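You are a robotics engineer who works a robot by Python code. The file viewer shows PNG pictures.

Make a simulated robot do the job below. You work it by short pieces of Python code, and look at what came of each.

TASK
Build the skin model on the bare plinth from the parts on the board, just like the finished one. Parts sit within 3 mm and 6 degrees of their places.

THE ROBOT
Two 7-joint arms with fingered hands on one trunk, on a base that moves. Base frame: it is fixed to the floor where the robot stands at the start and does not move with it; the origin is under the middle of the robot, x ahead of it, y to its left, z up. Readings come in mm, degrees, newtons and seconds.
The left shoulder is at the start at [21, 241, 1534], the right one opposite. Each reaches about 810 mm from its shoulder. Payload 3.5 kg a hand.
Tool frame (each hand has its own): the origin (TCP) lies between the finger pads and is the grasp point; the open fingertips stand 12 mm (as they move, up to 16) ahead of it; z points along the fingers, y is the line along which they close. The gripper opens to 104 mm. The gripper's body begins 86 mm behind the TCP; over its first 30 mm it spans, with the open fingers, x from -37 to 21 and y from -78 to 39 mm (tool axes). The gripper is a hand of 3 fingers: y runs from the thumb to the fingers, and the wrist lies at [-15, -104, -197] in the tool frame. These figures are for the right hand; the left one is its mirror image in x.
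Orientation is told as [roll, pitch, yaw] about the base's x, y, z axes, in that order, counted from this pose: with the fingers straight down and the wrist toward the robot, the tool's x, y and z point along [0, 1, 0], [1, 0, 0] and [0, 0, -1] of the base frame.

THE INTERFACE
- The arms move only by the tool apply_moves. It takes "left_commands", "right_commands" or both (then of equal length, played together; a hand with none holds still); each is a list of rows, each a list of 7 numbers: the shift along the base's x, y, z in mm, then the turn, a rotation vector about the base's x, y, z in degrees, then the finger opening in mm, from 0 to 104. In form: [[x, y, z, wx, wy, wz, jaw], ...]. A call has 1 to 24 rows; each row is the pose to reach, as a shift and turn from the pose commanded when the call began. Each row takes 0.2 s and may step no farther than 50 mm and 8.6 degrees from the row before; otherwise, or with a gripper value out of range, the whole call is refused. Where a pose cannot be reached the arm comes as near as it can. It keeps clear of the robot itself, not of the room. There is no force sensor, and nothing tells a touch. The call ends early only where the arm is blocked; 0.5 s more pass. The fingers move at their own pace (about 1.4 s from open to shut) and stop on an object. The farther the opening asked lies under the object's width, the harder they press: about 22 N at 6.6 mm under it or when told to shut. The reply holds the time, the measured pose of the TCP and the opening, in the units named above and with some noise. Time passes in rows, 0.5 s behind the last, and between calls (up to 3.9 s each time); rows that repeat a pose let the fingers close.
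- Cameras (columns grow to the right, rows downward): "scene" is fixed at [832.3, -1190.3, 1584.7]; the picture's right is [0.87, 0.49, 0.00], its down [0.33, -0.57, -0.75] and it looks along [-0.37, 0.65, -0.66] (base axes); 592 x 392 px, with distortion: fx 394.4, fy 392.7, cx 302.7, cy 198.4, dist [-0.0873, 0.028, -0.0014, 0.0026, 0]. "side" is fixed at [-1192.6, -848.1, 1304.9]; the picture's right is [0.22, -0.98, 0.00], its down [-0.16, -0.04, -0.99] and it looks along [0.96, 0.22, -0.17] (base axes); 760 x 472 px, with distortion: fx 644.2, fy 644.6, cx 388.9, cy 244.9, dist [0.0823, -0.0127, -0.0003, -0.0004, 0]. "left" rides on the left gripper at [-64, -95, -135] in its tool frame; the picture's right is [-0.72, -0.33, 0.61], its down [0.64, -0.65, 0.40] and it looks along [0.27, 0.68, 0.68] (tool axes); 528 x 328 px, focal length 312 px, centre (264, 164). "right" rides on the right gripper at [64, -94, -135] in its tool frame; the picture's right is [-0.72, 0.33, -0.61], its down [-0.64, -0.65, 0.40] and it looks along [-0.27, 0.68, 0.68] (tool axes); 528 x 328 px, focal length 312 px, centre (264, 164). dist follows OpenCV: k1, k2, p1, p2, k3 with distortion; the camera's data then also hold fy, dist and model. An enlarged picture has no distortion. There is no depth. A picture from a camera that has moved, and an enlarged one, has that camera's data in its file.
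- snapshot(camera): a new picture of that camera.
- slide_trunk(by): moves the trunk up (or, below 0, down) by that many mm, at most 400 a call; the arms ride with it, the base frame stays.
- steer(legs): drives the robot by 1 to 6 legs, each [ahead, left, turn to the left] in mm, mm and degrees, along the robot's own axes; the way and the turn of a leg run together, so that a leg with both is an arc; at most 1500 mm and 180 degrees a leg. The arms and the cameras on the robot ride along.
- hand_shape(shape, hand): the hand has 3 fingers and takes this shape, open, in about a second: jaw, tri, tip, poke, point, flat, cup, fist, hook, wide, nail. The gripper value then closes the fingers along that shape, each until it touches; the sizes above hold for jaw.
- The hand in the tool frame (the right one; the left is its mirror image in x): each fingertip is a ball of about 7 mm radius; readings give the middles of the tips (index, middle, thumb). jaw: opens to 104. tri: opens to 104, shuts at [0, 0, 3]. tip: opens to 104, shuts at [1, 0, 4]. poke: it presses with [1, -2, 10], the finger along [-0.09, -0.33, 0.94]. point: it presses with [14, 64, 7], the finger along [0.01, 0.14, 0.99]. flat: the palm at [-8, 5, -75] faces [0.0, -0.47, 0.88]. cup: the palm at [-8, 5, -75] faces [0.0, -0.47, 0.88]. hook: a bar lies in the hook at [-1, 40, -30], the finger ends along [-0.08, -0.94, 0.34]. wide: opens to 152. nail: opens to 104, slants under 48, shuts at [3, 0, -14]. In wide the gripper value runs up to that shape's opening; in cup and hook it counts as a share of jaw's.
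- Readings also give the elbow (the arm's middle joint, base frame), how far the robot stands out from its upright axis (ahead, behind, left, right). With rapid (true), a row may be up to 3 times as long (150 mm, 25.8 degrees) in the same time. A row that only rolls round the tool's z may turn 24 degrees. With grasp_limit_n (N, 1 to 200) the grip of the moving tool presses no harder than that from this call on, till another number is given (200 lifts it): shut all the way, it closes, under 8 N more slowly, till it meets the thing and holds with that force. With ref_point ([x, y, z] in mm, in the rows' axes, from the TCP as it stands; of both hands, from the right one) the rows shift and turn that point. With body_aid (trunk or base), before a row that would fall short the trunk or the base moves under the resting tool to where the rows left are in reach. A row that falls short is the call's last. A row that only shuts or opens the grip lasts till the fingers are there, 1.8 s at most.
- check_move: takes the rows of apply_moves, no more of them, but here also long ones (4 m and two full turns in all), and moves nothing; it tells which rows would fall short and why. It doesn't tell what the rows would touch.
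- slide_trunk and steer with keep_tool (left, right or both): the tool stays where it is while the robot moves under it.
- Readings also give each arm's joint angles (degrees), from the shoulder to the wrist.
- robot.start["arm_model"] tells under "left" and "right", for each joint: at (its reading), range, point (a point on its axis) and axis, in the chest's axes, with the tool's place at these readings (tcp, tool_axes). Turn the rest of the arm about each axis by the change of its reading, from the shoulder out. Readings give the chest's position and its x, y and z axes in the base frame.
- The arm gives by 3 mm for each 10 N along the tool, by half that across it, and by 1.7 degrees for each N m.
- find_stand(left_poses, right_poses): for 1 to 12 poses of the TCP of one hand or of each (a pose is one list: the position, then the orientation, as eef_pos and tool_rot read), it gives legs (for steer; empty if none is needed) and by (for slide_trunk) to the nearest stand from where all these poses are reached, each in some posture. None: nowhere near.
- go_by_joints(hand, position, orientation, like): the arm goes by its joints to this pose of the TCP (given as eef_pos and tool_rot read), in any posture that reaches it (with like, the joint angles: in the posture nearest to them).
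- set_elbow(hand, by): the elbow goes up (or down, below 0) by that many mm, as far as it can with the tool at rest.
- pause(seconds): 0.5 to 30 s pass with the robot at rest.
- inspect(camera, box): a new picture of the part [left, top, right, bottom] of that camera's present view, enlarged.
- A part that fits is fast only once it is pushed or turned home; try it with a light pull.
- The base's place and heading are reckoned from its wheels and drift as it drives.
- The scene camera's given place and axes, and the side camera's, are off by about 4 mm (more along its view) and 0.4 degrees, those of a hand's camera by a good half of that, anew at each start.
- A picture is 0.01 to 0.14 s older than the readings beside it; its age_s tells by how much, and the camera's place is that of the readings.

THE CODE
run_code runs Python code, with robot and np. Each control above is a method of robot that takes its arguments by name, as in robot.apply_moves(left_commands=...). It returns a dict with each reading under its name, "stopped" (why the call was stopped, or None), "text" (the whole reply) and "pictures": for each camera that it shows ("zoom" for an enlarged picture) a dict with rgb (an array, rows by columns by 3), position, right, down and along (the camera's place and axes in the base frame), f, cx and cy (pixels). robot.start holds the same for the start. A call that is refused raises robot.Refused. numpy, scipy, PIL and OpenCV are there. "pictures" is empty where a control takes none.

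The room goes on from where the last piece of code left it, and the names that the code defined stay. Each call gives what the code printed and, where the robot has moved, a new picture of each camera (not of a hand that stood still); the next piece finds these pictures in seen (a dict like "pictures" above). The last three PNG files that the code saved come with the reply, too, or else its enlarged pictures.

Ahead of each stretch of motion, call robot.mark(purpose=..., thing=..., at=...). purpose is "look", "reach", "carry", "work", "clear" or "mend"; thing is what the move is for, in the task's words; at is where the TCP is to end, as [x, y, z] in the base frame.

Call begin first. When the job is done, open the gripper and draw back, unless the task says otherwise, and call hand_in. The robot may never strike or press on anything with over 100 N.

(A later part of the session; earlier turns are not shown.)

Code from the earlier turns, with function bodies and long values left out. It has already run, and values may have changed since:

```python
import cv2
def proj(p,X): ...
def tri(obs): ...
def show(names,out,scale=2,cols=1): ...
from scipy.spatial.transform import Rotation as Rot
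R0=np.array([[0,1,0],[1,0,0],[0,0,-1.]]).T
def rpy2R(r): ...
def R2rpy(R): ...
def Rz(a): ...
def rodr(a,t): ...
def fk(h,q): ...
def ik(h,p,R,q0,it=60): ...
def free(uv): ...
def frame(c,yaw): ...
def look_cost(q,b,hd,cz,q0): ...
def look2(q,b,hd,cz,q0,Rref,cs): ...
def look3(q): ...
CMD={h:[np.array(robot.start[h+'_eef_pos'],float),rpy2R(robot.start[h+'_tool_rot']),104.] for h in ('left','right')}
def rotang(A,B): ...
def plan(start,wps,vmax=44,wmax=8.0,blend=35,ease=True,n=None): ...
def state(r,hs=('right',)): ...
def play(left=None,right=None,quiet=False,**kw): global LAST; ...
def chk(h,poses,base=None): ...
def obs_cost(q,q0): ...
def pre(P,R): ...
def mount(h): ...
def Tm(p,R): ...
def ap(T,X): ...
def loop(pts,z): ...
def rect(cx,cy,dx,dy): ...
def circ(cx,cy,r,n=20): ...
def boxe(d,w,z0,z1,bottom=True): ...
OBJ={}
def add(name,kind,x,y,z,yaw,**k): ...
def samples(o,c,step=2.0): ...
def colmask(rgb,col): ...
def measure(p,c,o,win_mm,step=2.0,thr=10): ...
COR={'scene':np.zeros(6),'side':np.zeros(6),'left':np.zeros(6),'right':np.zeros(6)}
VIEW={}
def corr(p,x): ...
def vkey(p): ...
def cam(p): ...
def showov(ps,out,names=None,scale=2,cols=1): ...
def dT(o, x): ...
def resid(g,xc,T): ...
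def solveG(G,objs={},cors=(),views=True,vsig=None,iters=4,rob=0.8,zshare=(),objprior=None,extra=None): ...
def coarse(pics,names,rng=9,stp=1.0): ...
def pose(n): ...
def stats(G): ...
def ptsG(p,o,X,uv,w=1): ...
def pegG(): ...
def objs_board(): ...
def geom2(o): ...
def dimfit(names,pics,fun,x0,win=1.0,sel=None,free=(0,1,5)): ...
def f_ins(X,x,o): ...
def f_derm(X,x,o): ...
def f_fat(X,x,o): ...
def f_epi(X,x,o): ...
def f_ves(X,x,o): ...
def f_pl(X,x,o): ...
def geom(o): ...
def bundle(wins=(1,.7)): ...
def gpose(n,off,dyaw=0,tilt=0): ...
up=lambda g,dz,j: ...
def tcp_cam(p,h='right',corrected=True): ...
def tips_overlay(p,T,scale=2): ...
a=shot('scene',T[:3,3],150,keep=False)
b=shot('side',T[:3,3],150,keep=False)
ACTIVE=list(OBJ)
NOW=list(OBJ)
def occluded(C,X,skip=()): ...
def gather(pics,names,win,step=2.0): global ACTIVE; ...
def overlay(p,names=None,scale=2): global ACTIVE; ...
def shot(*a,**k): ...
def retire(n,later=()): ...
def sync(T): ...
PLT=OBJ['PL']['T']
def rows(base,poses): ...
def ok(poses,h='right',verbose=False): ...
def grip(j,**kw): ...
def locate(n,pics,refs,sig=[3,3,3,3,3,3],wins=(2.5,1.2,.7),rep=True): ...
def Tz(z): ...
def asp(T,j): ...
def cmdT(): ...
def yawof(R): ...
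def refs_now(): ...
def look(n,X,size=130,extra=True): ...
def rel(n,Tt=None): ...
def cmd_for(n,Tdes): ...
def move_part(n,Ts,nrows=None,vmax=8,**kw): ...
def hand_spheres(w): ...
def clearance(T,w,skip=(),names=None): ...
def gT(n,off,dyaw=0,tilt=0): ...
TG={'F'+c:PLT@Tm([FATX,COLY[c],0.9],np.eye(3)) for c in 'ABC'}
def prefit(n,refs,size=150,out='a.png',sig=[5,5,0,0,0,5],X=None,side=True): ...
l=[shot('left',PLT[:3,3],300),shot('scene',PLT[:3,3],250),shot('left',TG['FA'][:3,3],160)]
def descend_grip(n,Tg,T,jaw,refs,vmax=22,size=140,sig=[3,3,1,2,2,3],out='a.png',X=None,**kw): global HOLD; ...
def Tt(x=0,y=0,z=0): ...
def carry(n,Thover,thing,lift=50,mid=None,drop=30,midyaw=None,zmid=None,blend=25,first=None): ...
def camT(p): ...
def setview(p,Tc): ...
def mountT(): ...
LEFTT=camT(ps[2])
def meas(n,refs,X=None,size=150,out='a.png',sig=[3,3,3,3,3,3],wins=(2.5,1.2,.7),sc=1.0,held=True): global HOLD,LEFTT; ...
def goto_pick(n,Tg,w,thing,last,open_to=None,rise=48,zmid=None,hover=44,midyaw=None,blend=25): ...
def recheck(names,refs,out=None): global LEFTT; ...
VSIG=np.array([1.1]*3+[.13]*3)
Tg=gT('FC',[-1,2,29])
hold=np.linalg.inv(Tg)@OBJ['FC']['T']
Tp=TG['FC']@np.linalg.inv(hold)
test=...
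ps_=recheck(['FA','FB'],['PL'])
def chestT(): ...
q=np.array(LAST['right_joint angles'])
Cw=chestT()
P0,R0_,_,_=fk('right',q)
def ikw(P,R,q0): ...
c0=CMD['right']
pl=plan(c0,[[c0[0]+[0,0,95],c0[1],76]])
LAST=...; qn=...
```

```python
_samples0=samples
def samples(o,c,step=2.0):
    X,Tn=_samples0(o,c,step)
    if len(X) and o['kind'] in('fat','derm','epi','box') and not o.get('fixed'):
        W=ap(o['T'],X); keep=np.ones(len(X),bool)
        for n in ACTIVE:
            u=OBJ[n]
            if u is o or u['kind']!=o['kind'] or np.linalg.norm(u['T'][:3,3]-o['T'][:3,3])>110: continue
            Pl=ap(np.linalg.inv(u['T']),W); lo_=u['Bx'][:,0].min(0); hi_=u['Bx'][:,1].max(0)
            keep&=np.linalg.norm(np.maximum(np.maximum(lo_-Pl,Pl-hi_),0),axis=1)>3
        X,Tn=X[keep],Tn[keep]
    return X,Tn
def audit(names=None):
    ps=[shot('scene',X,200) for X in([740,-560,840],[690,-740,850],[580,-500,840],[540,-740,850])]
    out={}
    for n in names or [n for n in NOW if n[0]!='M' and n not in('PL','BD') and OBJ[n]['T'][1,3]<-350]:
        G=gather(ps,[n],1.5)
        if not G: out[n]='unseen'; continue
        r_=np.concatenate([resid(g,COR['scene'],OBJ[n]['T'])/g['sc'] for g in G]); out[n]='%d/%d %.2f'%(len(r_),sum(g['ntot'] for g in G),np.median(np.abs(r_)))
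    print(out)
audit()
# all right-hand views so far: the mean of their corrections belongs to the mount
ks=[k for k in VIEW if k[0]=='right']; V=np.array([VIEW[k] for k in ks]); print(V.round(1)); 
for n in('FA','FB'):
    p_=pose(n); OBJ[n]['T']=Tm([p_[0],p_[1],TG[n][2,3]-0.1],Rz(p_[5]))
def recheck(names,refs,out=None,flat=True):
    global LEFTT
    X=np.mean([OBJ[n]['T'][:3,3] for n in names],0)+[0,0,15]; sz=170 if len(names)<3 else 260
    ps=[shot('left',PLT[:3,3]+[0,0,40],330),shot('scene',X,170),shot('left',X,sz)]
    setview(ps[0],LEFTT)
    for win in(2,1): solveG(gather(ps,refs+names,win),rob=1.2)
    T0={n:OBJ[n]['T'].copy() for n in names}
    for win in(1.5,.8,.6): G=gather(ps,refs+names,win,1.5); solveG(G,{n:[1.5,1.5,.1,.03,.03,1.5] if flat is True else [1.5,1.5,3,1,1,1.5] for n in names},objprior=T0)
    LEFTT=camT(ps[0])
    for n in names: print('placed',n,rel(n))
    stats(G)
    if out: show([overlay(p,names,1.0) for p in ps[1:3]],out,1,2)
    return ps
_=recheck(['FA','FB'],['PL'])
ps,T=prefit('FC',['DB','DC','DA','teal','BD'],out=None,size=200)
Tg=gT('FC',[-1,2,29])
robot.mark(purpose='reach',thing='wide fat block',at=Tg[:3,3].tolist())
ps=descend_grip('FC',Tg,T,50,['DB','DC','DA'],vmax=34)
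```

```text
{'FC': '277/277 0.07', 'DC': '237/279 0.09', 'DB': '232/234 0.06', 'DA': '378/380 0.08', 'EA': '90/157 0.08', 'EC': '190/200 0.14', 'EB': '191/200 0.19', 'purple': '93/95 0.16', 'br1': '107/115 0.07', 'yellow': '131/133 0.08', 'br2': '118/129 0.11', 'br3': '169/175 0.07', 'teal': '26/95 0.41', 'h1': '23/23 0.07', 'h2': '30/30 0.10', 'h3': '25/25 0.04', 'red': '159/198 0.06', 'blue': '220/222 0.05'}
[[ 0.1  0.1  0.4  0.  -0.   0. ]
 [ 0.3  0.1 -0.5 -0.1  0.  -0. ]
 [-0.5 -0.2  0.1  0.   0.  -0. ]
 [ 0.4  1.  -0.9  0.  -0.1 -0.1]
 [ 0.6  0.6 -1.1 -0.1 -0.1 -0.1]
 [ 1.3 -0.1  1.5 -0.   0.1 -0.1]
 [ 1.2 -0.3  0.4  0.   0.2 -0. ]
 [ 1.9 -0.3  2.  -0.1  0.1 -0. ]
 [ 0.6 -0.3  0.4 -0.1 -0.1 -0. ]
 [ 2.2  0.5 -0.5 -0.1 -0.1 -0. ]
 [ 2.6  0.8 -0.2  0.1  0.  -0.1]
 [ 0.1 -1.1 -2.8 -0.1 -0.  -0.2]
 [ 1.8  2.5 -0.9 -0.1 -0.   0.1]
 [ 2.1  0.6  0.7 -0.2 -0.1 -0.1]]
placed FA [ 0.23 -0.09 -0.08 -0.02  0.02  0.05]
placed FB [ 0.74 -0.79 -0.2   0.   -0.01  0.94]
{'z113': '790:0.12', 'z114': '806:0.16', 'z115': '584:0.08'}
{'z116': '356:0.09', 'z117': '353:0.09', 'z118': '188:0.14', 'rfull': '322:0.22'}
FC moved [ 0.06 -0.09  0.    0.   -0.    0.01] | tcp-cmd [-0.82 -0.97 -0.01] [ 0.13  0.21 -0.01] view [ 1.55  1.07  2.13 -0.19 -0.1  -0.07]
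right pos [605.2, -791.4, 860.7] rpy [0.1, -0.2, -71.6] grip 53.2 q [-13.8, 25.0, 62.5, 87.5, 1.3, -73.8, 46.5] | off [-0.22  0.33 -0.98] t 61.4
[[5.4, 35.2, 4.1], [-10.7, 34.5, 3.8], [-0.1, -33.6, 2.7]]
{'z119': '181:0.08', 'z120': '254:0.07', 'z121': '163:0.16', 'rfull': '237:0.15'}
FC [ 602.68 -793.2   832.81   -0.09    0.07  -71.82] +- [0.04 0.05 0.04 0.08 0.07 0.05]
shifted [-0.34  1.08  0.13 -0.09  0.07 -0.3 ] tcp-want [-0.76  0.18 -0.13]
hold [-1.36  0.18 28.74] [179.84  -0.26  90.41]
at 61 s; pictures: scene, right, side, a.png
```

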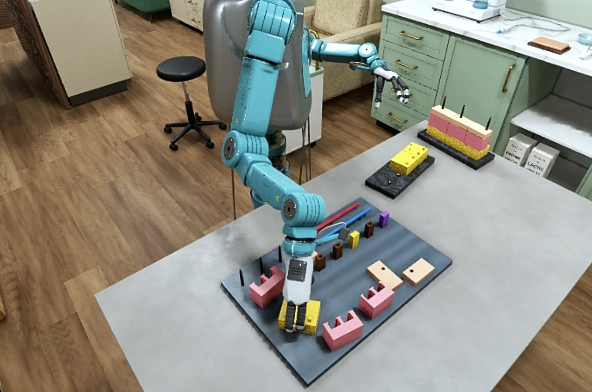

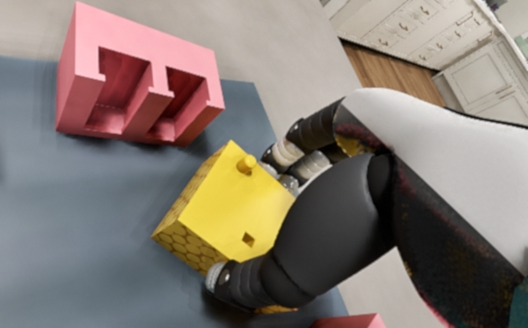

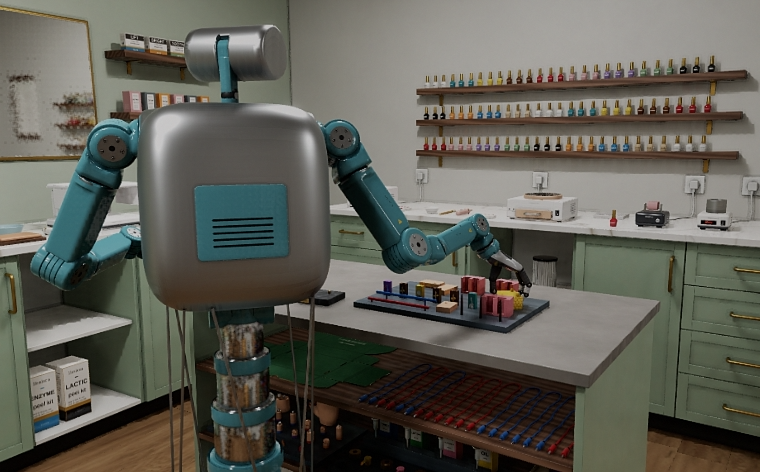

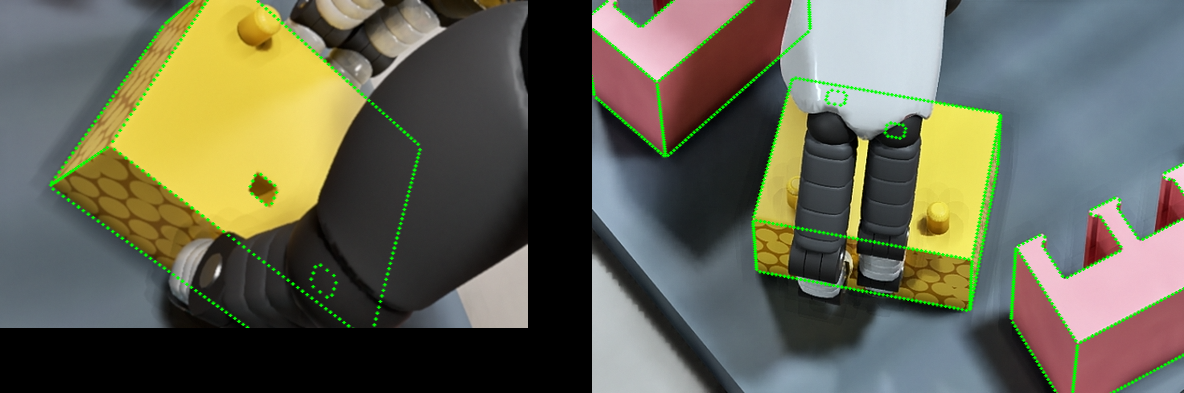

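```python
def shiftcor(d):
    d=np.array(d,float); COR['right']=COR['right']+d
    for k in VIEW:
        if k[0]=='right': VIEW[k]=VIEW[k]-d
shiftcor([1.2,.3,.2,-.07,0,-.05]); HOLD=np.linalg.inv(tcp_cam(ps[0]))@OBJ['FC']['T']
TG['FC']=PLT@Tm([-0.3,-67.5,0.8],np.eye(3))
r=carry('FC',TG['FC']@Tt(0,-4,15),'wide fat block',lift=66,drop=42)
ps=meas('FC',['PL','FA','FB'])
```

```text
right pos [601.9, -241.0, 882.7] rpy [0.2, -0.4, -12.2] grip 53.4 q [-0.6, 10.8, -15.5, 122.3, -22.7, -94.3, 54.5] | off [ 0.46 -0.43  0.15] t 65.2
{'z122': '117:0.10', 'z123': '292:0.14', 'z124': '240:0.10', 'z125': '247:0.13', 'rfull': '175:0.12'}
FC [ 603.36 -240.65  853.32    1.32   -0.08  -12.13] +- [0.04 0.09 0.04 0.06 0.06 0.06]
slip in hand [-0.7   0.72 -0.44] [ 1.49 -0.03  0.48] view [-1.86 -1.46 -0.97 -0.09  0.13 -0.05]
rel [ 1.39 -1.14 14.08  1.32 -0.08  0.24]
at 65 s; pictures: scene, right, side, a.png
```

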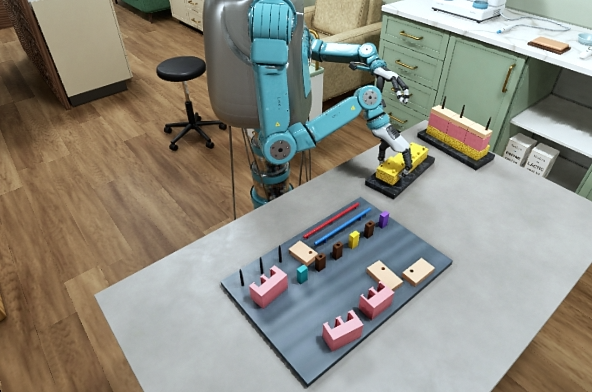

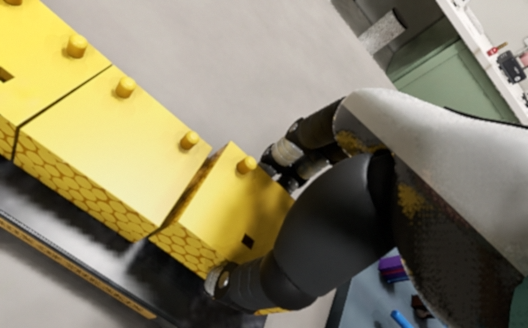

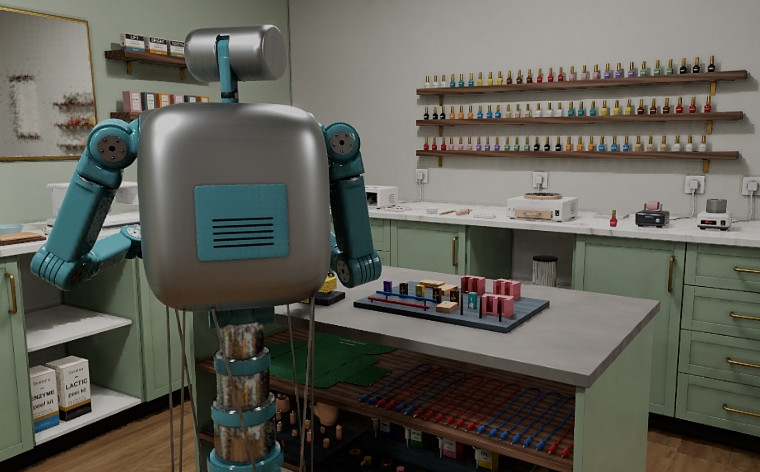

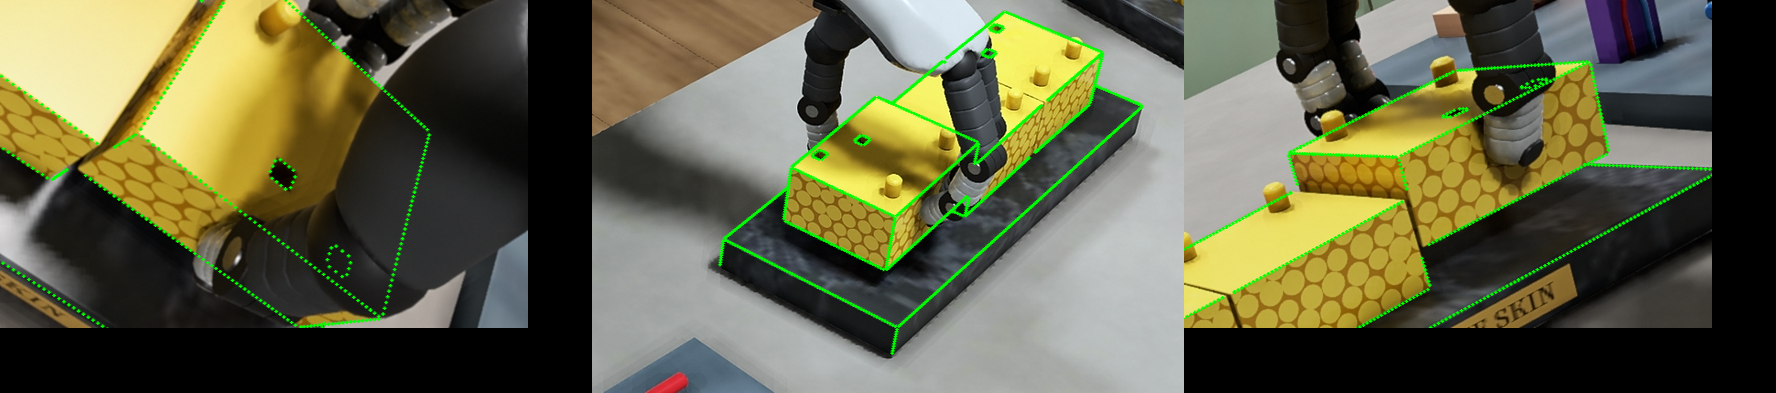

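```python
def seat(n,refs,zpre,zin,tol=1.2,press=1.0,gain=.8,vmax=3.5,**kw):
    def partial(z):
        e=rel(n)*(1-gain); return TG[n]@Tm([e[0],e[1],z],Rot.from_euler('xyz',e[3:],degrees=True).as_matrix())
    if zpre is not None:
        move_part(n,[partial(zpre)],nrows=2); meas(n,refs,out=None,wins=(2,1,.6),**kw)
    e=rel(n)
    if np.hypot(*e[:2])>tol or np.abs(e[3:]).max()>1.0: print('NOT LINED UP'); return None
    move_part(n,[partial(zin),partial(-press)],vmax=vmax); OBJ[n]['T']=TG[n].copy()
    return meas(n,refs,wins=(2,1,.6),**kw)
ps=seat('FC',['PL','FA','FB'],10.8,8.5)
```

```text
right pos [601.7, -239.6, 880.0] rpy [-0.9, -0.4, -12.0] grip 53.4 q [0.4, 12.3, -17.8, 121.3, -22.6, -95.7, 56.5] | off [ 1.01 -0.68  0.72] t 66.0
{'z126': '115:0.05', 'z127': '293:0.22', 'z128': '228:0.07', 'z129': '238:0.15', 'rfull': '165:0.14'}
FC [ 602.04 -239.29  850.04   -0.09   -0.16  -12.88] +- [0.05 0.09 0.05 0.06 0.06 0.07]
slip in hand [-0.03  0.05 -0.18] [-0.48 -0.05 -0.77] view [-1.61 -1.    0.22 -0.05  0.02  0.01]
rel [-0.19 -0.09 10.79 -0.09 -0.16 -0.51]
right pos [601.8, -239.2, 867.7] rpy [-0.7, -0.4, -11.5] grip 53.4 q [-0.3, 12.5, -17.8, 119.7, -22.4, -93.2, 57.1] | off [ 0.9  -0.27  0.21] t 67.2
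{'z130': '82:0.07', 'z131': '265:0.18', 'z132': '180:0.12', 'z133': '186:0.17', 'rfull': '117:0.09'}
FC [ 602.23 -239.28  839.47    0.04   -0.03  -12.44] +- [0.05 0.12 0.05 0.08 0.07 0.08]
slip in hand [-0.05  0.01  0.07] [ 0.06  0.07 -0.14] view [-0.78 -0.74  0.17 -0.1  -0.   -0.03]
rel [-0.   -0.04  0.22  0.04 -0.03 -0.07]
at 67 s; pictures: scene, right, side, a.png
```

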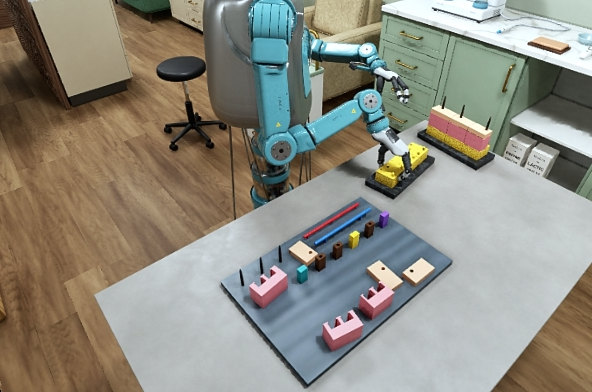

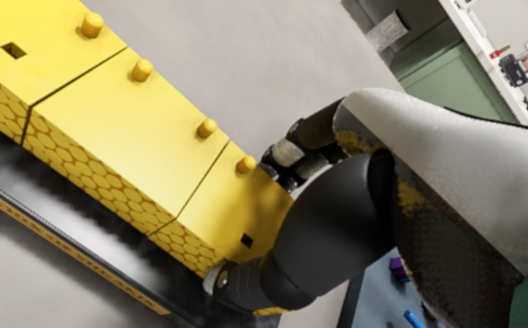

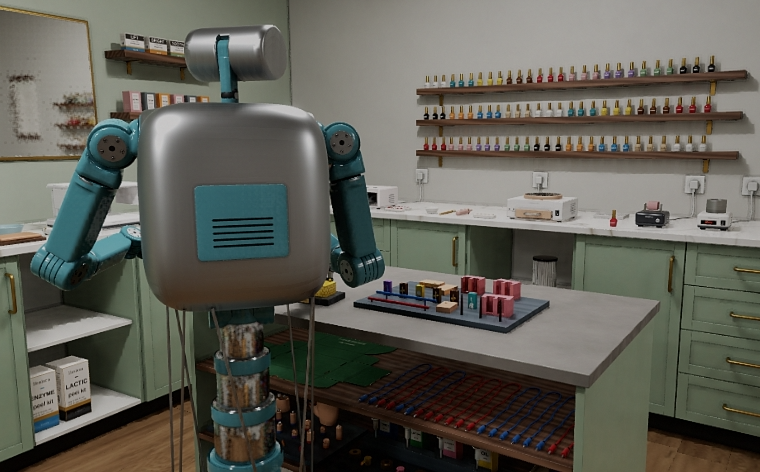

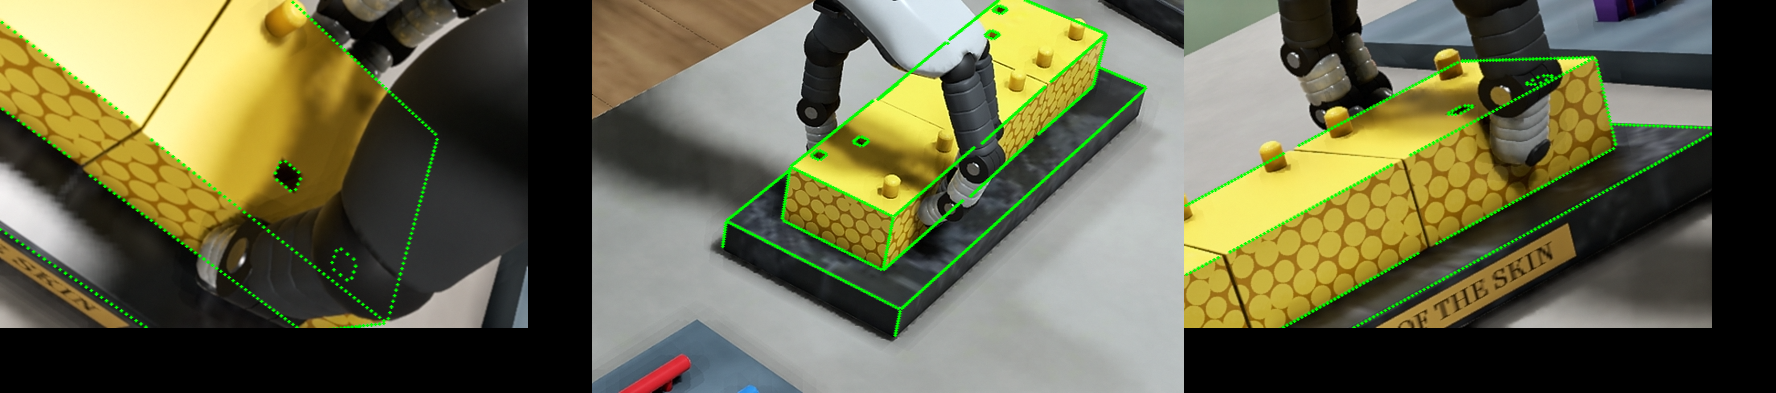

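```python
print(pose('red'),pose('blue'))
Tg=gT('red',[0,2,6]); print(clearance(Tg,24))
r=goto_pick('red',Tg,24,'red vessel','wide fat block',open_to=72,rise=42,hover=34)
print(r['right_fingertips'],r['right_elbow'])
ps,T=prefit('red',['blue','BD','br1','yellow','br2','purple','EA'],out=None,size=230,sig=[3,1,1,0,0,2])
a=shot('side',T[:3,3],80); b=shot('scene',T[:3,3],120); l=shot('left',T[:3,3],100); 
_=recheck(['FA','FB','FC'],['PL']); setview(l,LEFTT)
def crop_at(p,X,half=90,scale=3):
    im=tips_overlay(p,T,scale); u=proj(cam(p),X)*scale; x0=int(np.clip(u[0]-half*scale,0,im.shape[1]-2*half*scale)); y0=int(np.clip(u[1]-half*scale*1.2,0,im.shape[0]-2*half*scale)); return im[y0:y0+2*half*scale,x0:x0+2*half*scale]
show([crop_at(a,T[:3,3]),crop_at(b,T[:3,3]),crop_at(l,T[:3,3],135,2)],'a.png',1,3)
```

```text
[ 531.03 -491.72  842.79   -0.     -0.    -20.42] [ 570.58 -506.49  852.87   -0.     -0.    -20.43]
{'red': 6.2, 'blue': -0.4, 'BD': 1.1}
right hand would fall short: row 7 (row 7: joint 4 at its end (1 is at the shoulder); short by 32.0 mm and 1.0 degrees; another posture of the arm reaches the last pose; with body_aid the robot looks for a place from which the rows are in reach)
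Traceback (most recent call last):
  File "code55", line 4, in <module>
    r=goto_pick('red',Tg,24,'red vessel','wide fat block',open_to=72,rise=42,hover=34)
  File "code48", line 9, in goto_pick
    if not ok(pl+[asp(Tg,w)]): raise RuntimeError('reach')
                               ^^^^^^^^^^^^^^^^^^^^^^^^^^^
RuntimeError: reach
at 67 s; pictures: scene, side
```

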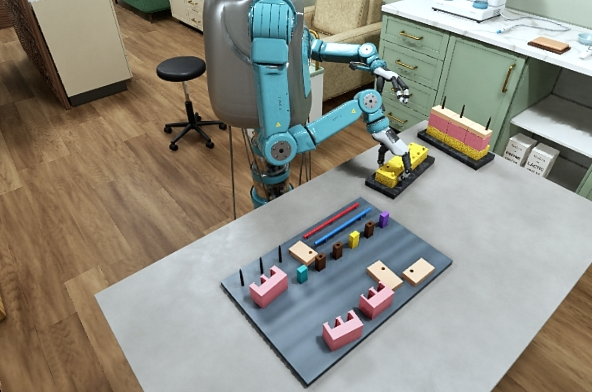

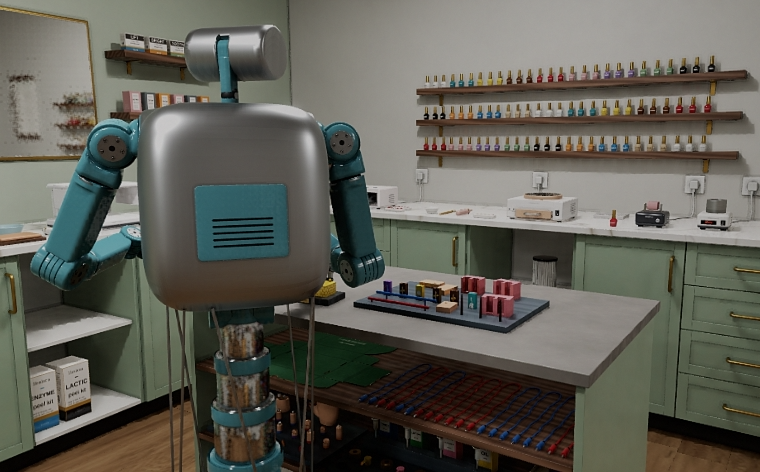

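```python
robot.mark(purpose='clear',thing='wide fat block',at=(CMD['right'][0]+[0,0,50]).tolist())
grip(72,quiet=True)
r=robot.slide_trunk(by=50,keep_tool='left'); LAST=r; CMD['right'][0]=CMD['right'][0]+[0,0,50]; state(r,('left','right')); print(r['stopped'],r['chest position'],r['chest axes'])
f=robot.snapshot(camera='left')['pictures']['left']; f['cam']='left'; LEFTT=camT(f)
l=[shot('left',PLT[:3,3]+[0,0,30],330),shot('left',PLT[:3,3]+[0,0,15],220)]
solveG(gather(l,['FA','FB','FC','PL'],3),rob=2,vsig=VSIG*2); LEFTT=camT(l[0])
_=recheck(['FA','FB','FC'],['PL'],out='a.png')
Tg=gT('red',[0,2,6]); c0=CMD['right']
pl=plan(c0,[[np.array([590,-360,918.]),rpy2R([0,0,-16]),30],asp(Tz(55)@Tg,22),asp(Tz(34)@Tg,22)],blend=25)
print(ok(pl+[asp(Tg,22)],verbose=True))
```

```text
left pos [477.1, 57.4, 928.4] rpy [-22.0, -30.7, -17.0] grip 103.6 q [12.3, 23.4, -25.7, 88.8, 89.8, -44.9, -52.9] | off [-0.5  1.1  0.7] t 69.8
right pos [600.6, -240.2, 916.1] rpy [-0.9, -0.3, -11.6] grip 72.4 q [-0.1, 12.4, -17.9, 118.1, -21.9, -93.2, 57.1] | off [-0.3  -1.27 -1.39] t 69.8
None [151.6, -201.3, 1337.7] [[0.8646, 0.5002, -0.0466], [-0.5008, 0.8656, 0.0], [0.0403, 0.0233, 0.9989]]
placed FA [ 0.02 -0.01 -0.05 -0.03  0.04  0.11]
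placed FB [ 0.5  -0.79 -0.14  0.   -0.02  0.55]
placed FC [-0.22  0.05  0.08  0.03 -0.03  0.1 ]
{'z136': '887:0.14', 'z137': '863:0.16', 'z138': '842:0.13'}
every row is in reach
True
at 70 s; pictures: scene, right, side, a.png
```

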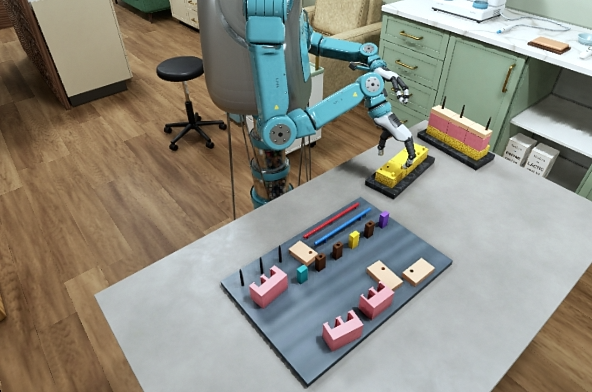

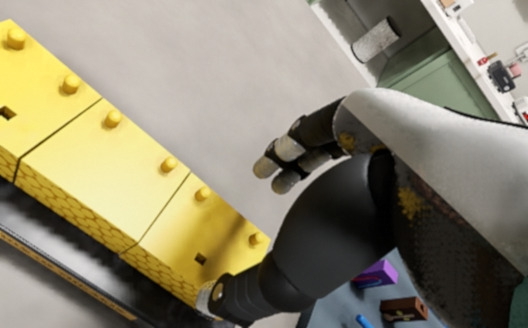

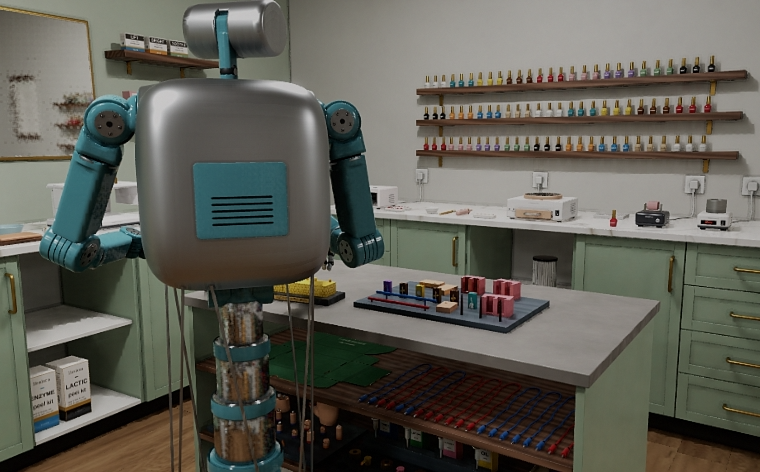

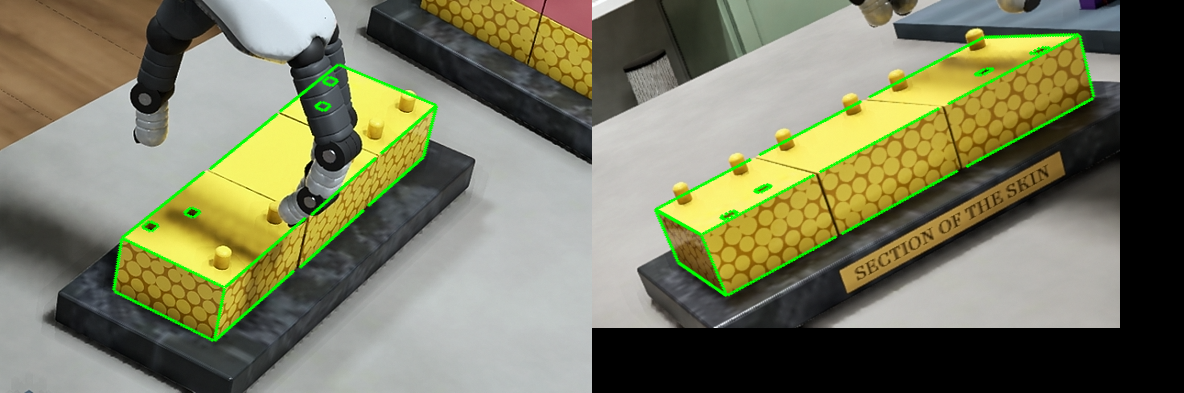

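```python
FATPICS=[shot('right',ap(OBJ['FA']['T'],[-10,0,30]),120),shot('right',ap(OBJ['FB']['T'],[-10,0,30]),120),shot('right',ap(OBJ['FC']['T'],[-10,10,30]),120)]+_
robot.mark(purpose='reach',thing='red vessel',at=Tg[:3,3].tolist())
r=play(right=pl); print(r['right_fingertips'],r['right_elbow'])
FATPICS+=[shot('scene',ap(PLT,[0,y,30]),170) for y in(-50,50)]+[shot('left',ap(PLT,[-15,y,30]),120) for y in(-70,0,70)]; setview(FATPICS[-1],LEFTT)
T0={n:OBJ[n]['T'].copy() for n in('FA','FB','FC')}
for win in(2.5,1.2,.6): G=gather(FATPICS,['FA','FB','FC','PL'],win,1.5); solveG(G,{n:[1,1,.1,.02,.02,1] for n in T0},objprior=T0)
stats(G); print([rel(n) for n in T0]); LEFTT=camT(FATPICS[-1])
ps,T=prefit('red',['blue','BD','br1','yellow','br2','purple','EA'],out=None,size=230,sig=[3,1,1,0,0,2])
a=shot('side',T[:3,3],80); b=shot('scene',T[:3,3],120); l=shot('left',T[:3,3],100); setview(l,LEFTT)
def crop_at(p,X,half=90,scale=3):
    im=tips_overlay(p,T,scale); u=proj(cam(p),X)*scale; x0=int(np.clip(u[0]-half*scale,0,im.shape[1]-2*half*scale)); y0=int(np.clip(u[1]-half*scale*1.2,0,im.shape[0]-2*half*scale)); return im[y0:y0+2*half*scale,x0:x0+2*half*scale]
show([crop_at(a,T[:3,3]),crop_at(b,T[:3,3]),crop_at(l,T[:3,3],135,2)],'a.png',1,3)
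```

```text
right pos [532.3, -489.3, 883.1] rpy [0.1, 0.0, -20.5] grip 20.5 q [-46.2, 23.0, 17.2, 129.5, -4.3, -63.1, 62.4] | off [0.57 0.54 0.31] t 71.7
[[5.3, 17.2, 4.9], [-10.7, 17.5, 3.8], [-0.3, -18.2, 3.3]] [191.3, -604.1, 1135.9]
{'z139': '107:0.03', 'z140': '156:0.03', 'z141': '169:0.04', 'z136': '884:0.13', 'z137': '864:0.16', 'z138': '839:0.13', 'z142': '944:0.15', 'z143': '831:0.13', 'z144': '294:0.08', 'z145': '253:0.08', 'z146': '336:0.07'}
[array([-0.02, -0.09, -0.04, -0.04,  0.06,  0.1 ]), array([ 0.53, -0.79, -0.2 ,  0.01, -0.05,  0.65]), array([-0.25,  0.11, -0.02,  0.03, -0.  ,  0.02])]
{'z147': '190:0.17', 'z148': '200:0.06', 'z149': '264:0.05', 'rfull': '164:0.14'}
red moved [-0.03 -0.08 -0.08 -0.   -0.    0.07] | tcp-cmd [0.09 1.32 0.01] [ 0.15 -0.08  0.04] view [-0.7  -0.68  0.17  0.04  0.05 -0.01]
at 72 s; pictures: scene, right, side, a.png
```

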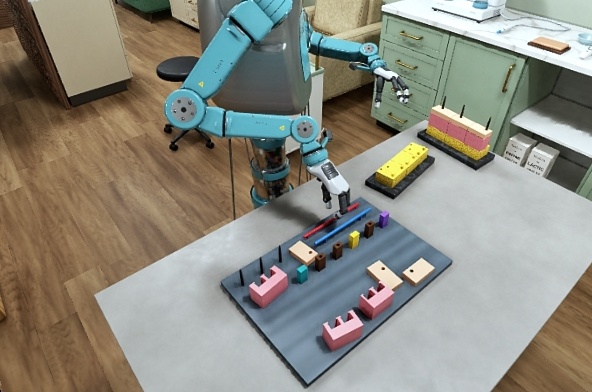

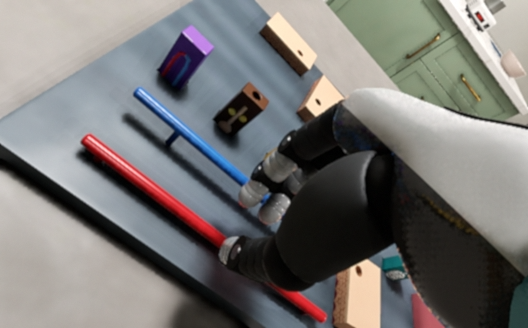

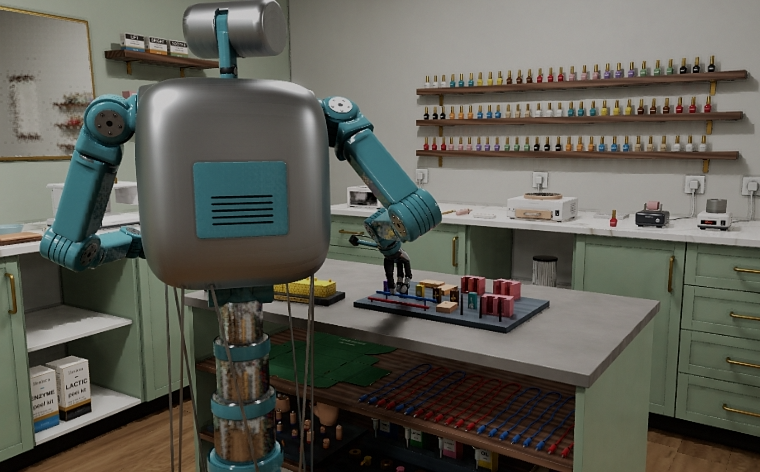

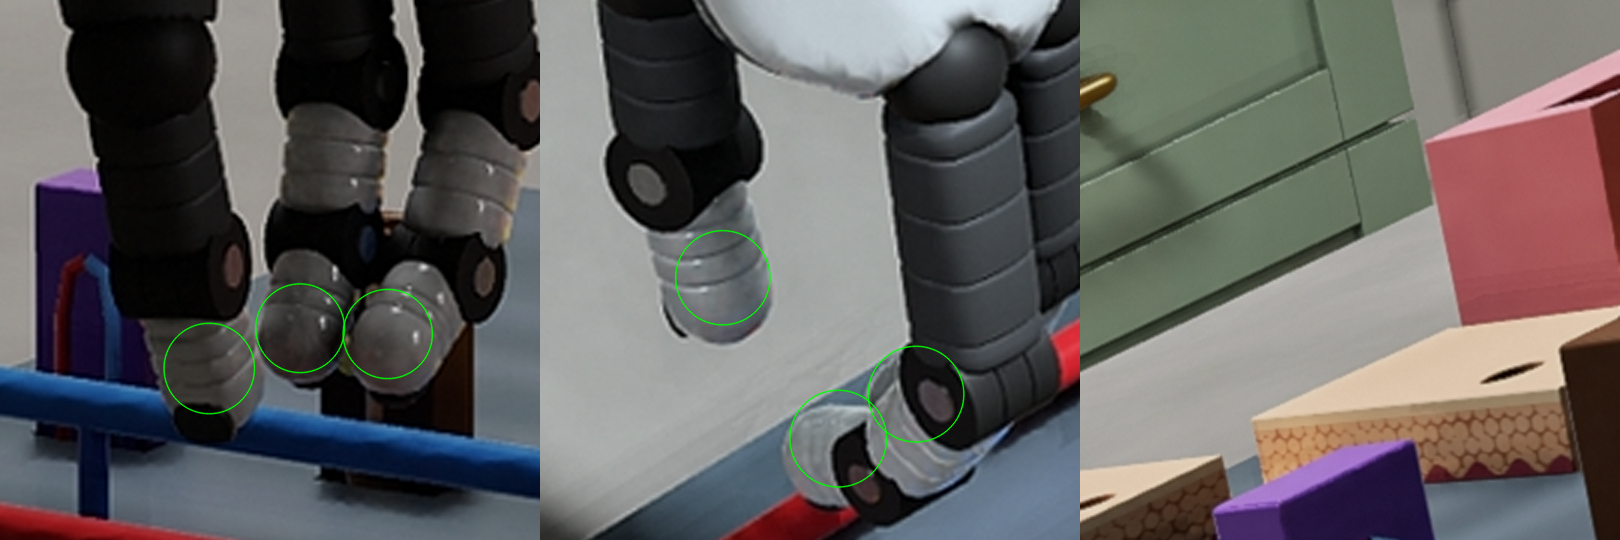

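```python
def uncrop(p,X,U,V,half=90,scale=3):
    H,W=p['rgb'].shape[:2]; u=proj(cam(p),X)*scale
    x0=int(np.clip(u[0]-half*scale,0,W*scale-2*half*scale)); y0=int(np.clip(u[1]-half*scale*1.2,0,H*scale-2*half*scale)); return (cam(p),(U+x0)/scale,(V+y0)/scale)
for nm,s_,c_ in(('DIP',(484,271),(326,481)),('PIP',(528,100),(396,401)),('thumb IP',(232,272),(106,181)),('mid tip',(388,345),(285,458)),('thumb tip',(212,388),(182,298))):
    X,e=tri([uncrop(a,T[:3,3],*s_),uncrop(b,T[:3,3],*c_)]); print(nm,ap(np.linalg.inv(T),X),e)
print(hand_spheres(20.5)[[0,4,9,14,30,34]])
```

```text
DIP [-19.65  32.1   -4.36] [0.24 0.24]
PIP [-20.15  44.66 -29.49] [0.34 0.34]
thumb IP [ -9.34 -26.34 -15.09] [0.36 0.36]
mid tip [-12.02  16.83   6.01] [1.04 1.04]
thumb tip [ -0.64 -17.72   6.58] [0.2 0.2]
[[  6.    15.25   8.     7.  ]
 [  6.8   28.48  -6.     8.5 ]
 [  9.6   39.95 -29.77  10.  ]
 [ 14.    40.   -78.    11.  ]
 [  0.   -17.25   7.     7.5 ]
 [  0.   -24.48 -14.     9.5 ]]
at 72 s; pictures: none, as the robot has not moved
```

```python
def hand_spheres(w):
    s=w/2+7; k=(84-w)/64; S=[]
    def chain(pts):
        for (a,ra),(b,rb) in zip(pts,pts[1:]):
            for t in np.linspace(0,1,5): S.append(np.r_[np.array(a)*(1-t)+np.array(b)*t,ra*(1-t)+rb*t])
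    for x0,x1 in((5.5,14),(-11,-14)):
        chain([((x0,s-.7,6.8),7.4),((x0+(x1-x0)*.1,s+7+8*k,-6+1.6*k),8.2),((x0+(x1-x0)*.45,s+10+17.5*k,-34+4.5*k),9.5),((x1,40,-78),11)])
    chain([((0,-s-.4,6.6),7.4),((0,-s-3-6*k,-15),9.5),((-3,-(s+36)/2,-52),14),((-5,-35,-100),22)])
    return np.array(S)
Tg=gT('red',[-0.8,2,6]); print(clearance(Tg,15))
def descend_grip(n,Tg,T,jaw,refs,vmax=22,size=140,sig=[3,3,1,2,2,3],out='a.png',X=None,w=None,**kw):
    global HOLD
    Tc=Tg@np.linalg.inv(T)@cmdT(); j=w or CMD['right'][2]
    dz=cmdT()[2,3]-Tc[2,3]
    pl=plan(CMD['right'],[asp(Tz(dz*0.6)@Tc,j),asp(Tc,j)],vmax=vmax,blend=0)
    r=play(right=pl+[asp(Tc,jaw)],**kw); print(r['right_fingertips'])
    X=ap(OBJ[n]['T'],[0,0,20 if OBJ[n]['kind'] in('fat','derm') else 0]) if X is None else X
    ps=[shot('right',X,size),shot('scene',X,170),shot('side',X,150)]
    ps.append(robot.snapshot(camera='right')['pictures']['right']); ps[-1].update(cam='right',name='rfull',objs=list(NOW))
    old=pose(n); retire(n,later=ps); locate(n,ps,refs,sig)
    T=tcp_cam(ps[0]); HOLD=np.linalg.inv(T)@OBJ[n]['T']; print('shifted',pose(n)-old,'tcp-want',T[:3,3]-Tg[:3,3]); print('hold',HOLD[:3,3],Rot.from_matrix(R0@HOLD[:3,:3]).as_euler('xyz',degrees=True))
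    if out: show([overlay(p,[n]+refs,1.0) for p in ps[:2]],out,1,2)
    return ps
ps=descend_grip('red',Tg,T,0,['blue','BD','br1','purple','EB'],vmax=14,size=200,sig=[2,.5,2,1,1,1],w=15.5)
```

```text
{'red': 1.7, 'blue': -1.0, 'BD': 1.8}
right pos [530.0, -491.1, 848.4] rpy [0.1, 0.0, -20.5] grip 3.2 q [-44.0, 21.8, 14.0, 122.5, -8.0, -57.9, 64.1] | off [-0.87 -0.13 -0.3 ] t 74.2
[[2.4, 4.5, 3.1], [-10.0, 2.8, 2.1], [-0.4, -2.7, 0.1]]
{'z153': '40:0.40', 'z154': '103:0.09', 'z155': '13:0.17', 'rfull': '58:0.59'}
red [ 530.98 -492.55  844.27   -1.65   -0.26  -20.52] +- [0.11 0.24 0.07 0.35 0.93 0.07]
shifted [-0.03 -0.75  1.55 -1.65 -0.26 -0.17] tcp-want [ 0.52  0.95 -1.34]
hold [-3.79  0.87  3.1 ] [-1.86  0.03 -0.12]
at 74 s; pictures: scene, right, side, a.png
```

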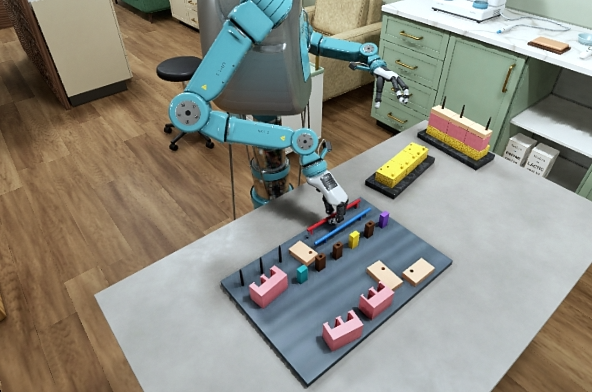

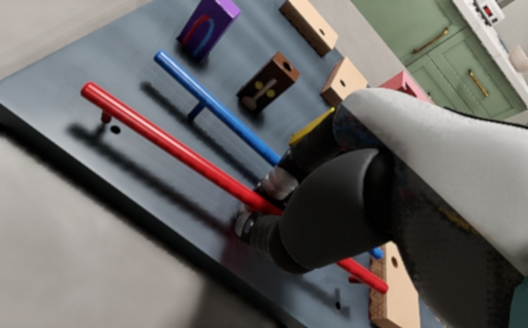

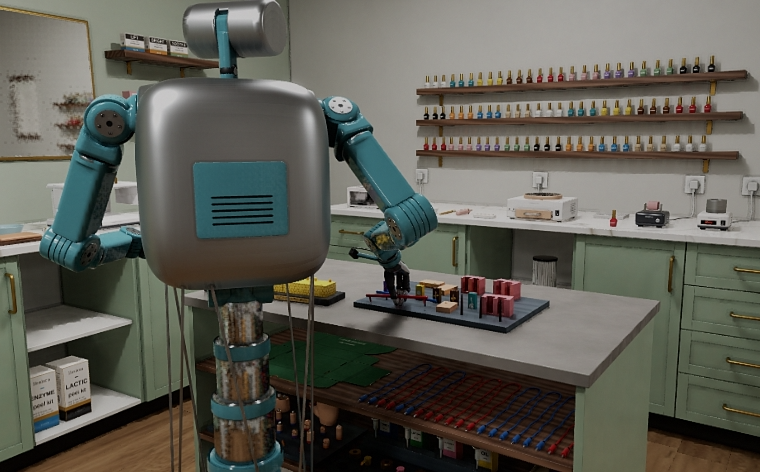

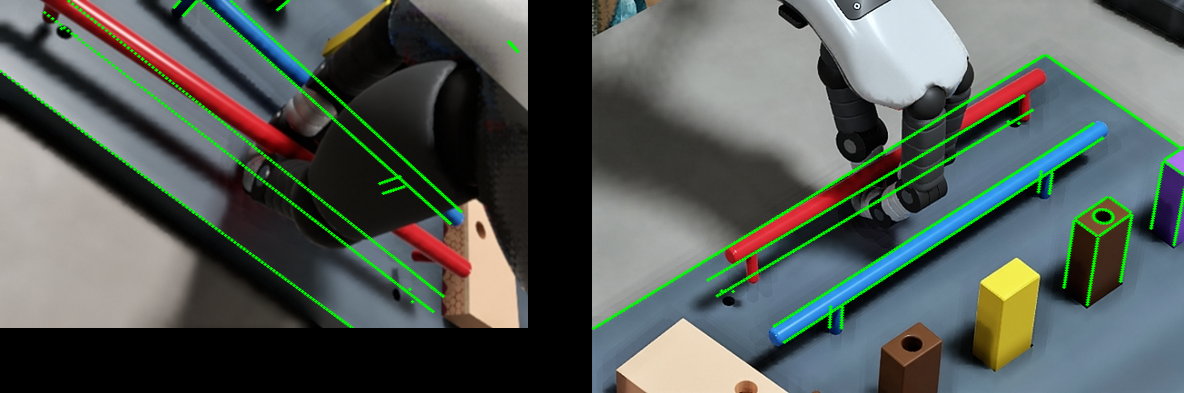

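```python
Xc=CMD['right'][0]
a=shot('side',Xc,80); b=shot('scene',Xc,120); c1=shot('right',Xc+[0,0,4],60); c2=shot('right',ap(OBJ['red']['T'],[0,85,3]),50); c3=shot('right',ap(OBJ['red']['T'],[0,-85,8]),70)
def crop(p,X,hw,hh,scale):
    im=cv2.resize(np.asarray(p['rgb']).astype(np.uint8),None,fx=scale,fy=scale,interpolation=cv2.INTER_CUBIC); u=proj(cam(p),X)*scale
    x0=int(np.clip(u[0]-hw*scale,0,im.shape[1]-2*hw*scale)); y0=int(np.clip(u[1]-hh*scale,0,im.shape[0]-2*hh*scale)); print('crop origin',x0/scale,y0/scale,scale); return im[y0:y0+int(2*hh*scale),x0:x0+int(2*hw*scale)]
show([crop(a,Xc,230,90,3),crop(b,Xc,230,140,3)],'a.png',1,1); show([c1['name'],c2['name'],c3['name']],'b.png',1,3)
```

```text
crop origin 131.66666666666666 147.33333333333334 3
crop origin 56.0 52.333333333333336 3
at 74 s; pictures: a.png, b.png
```

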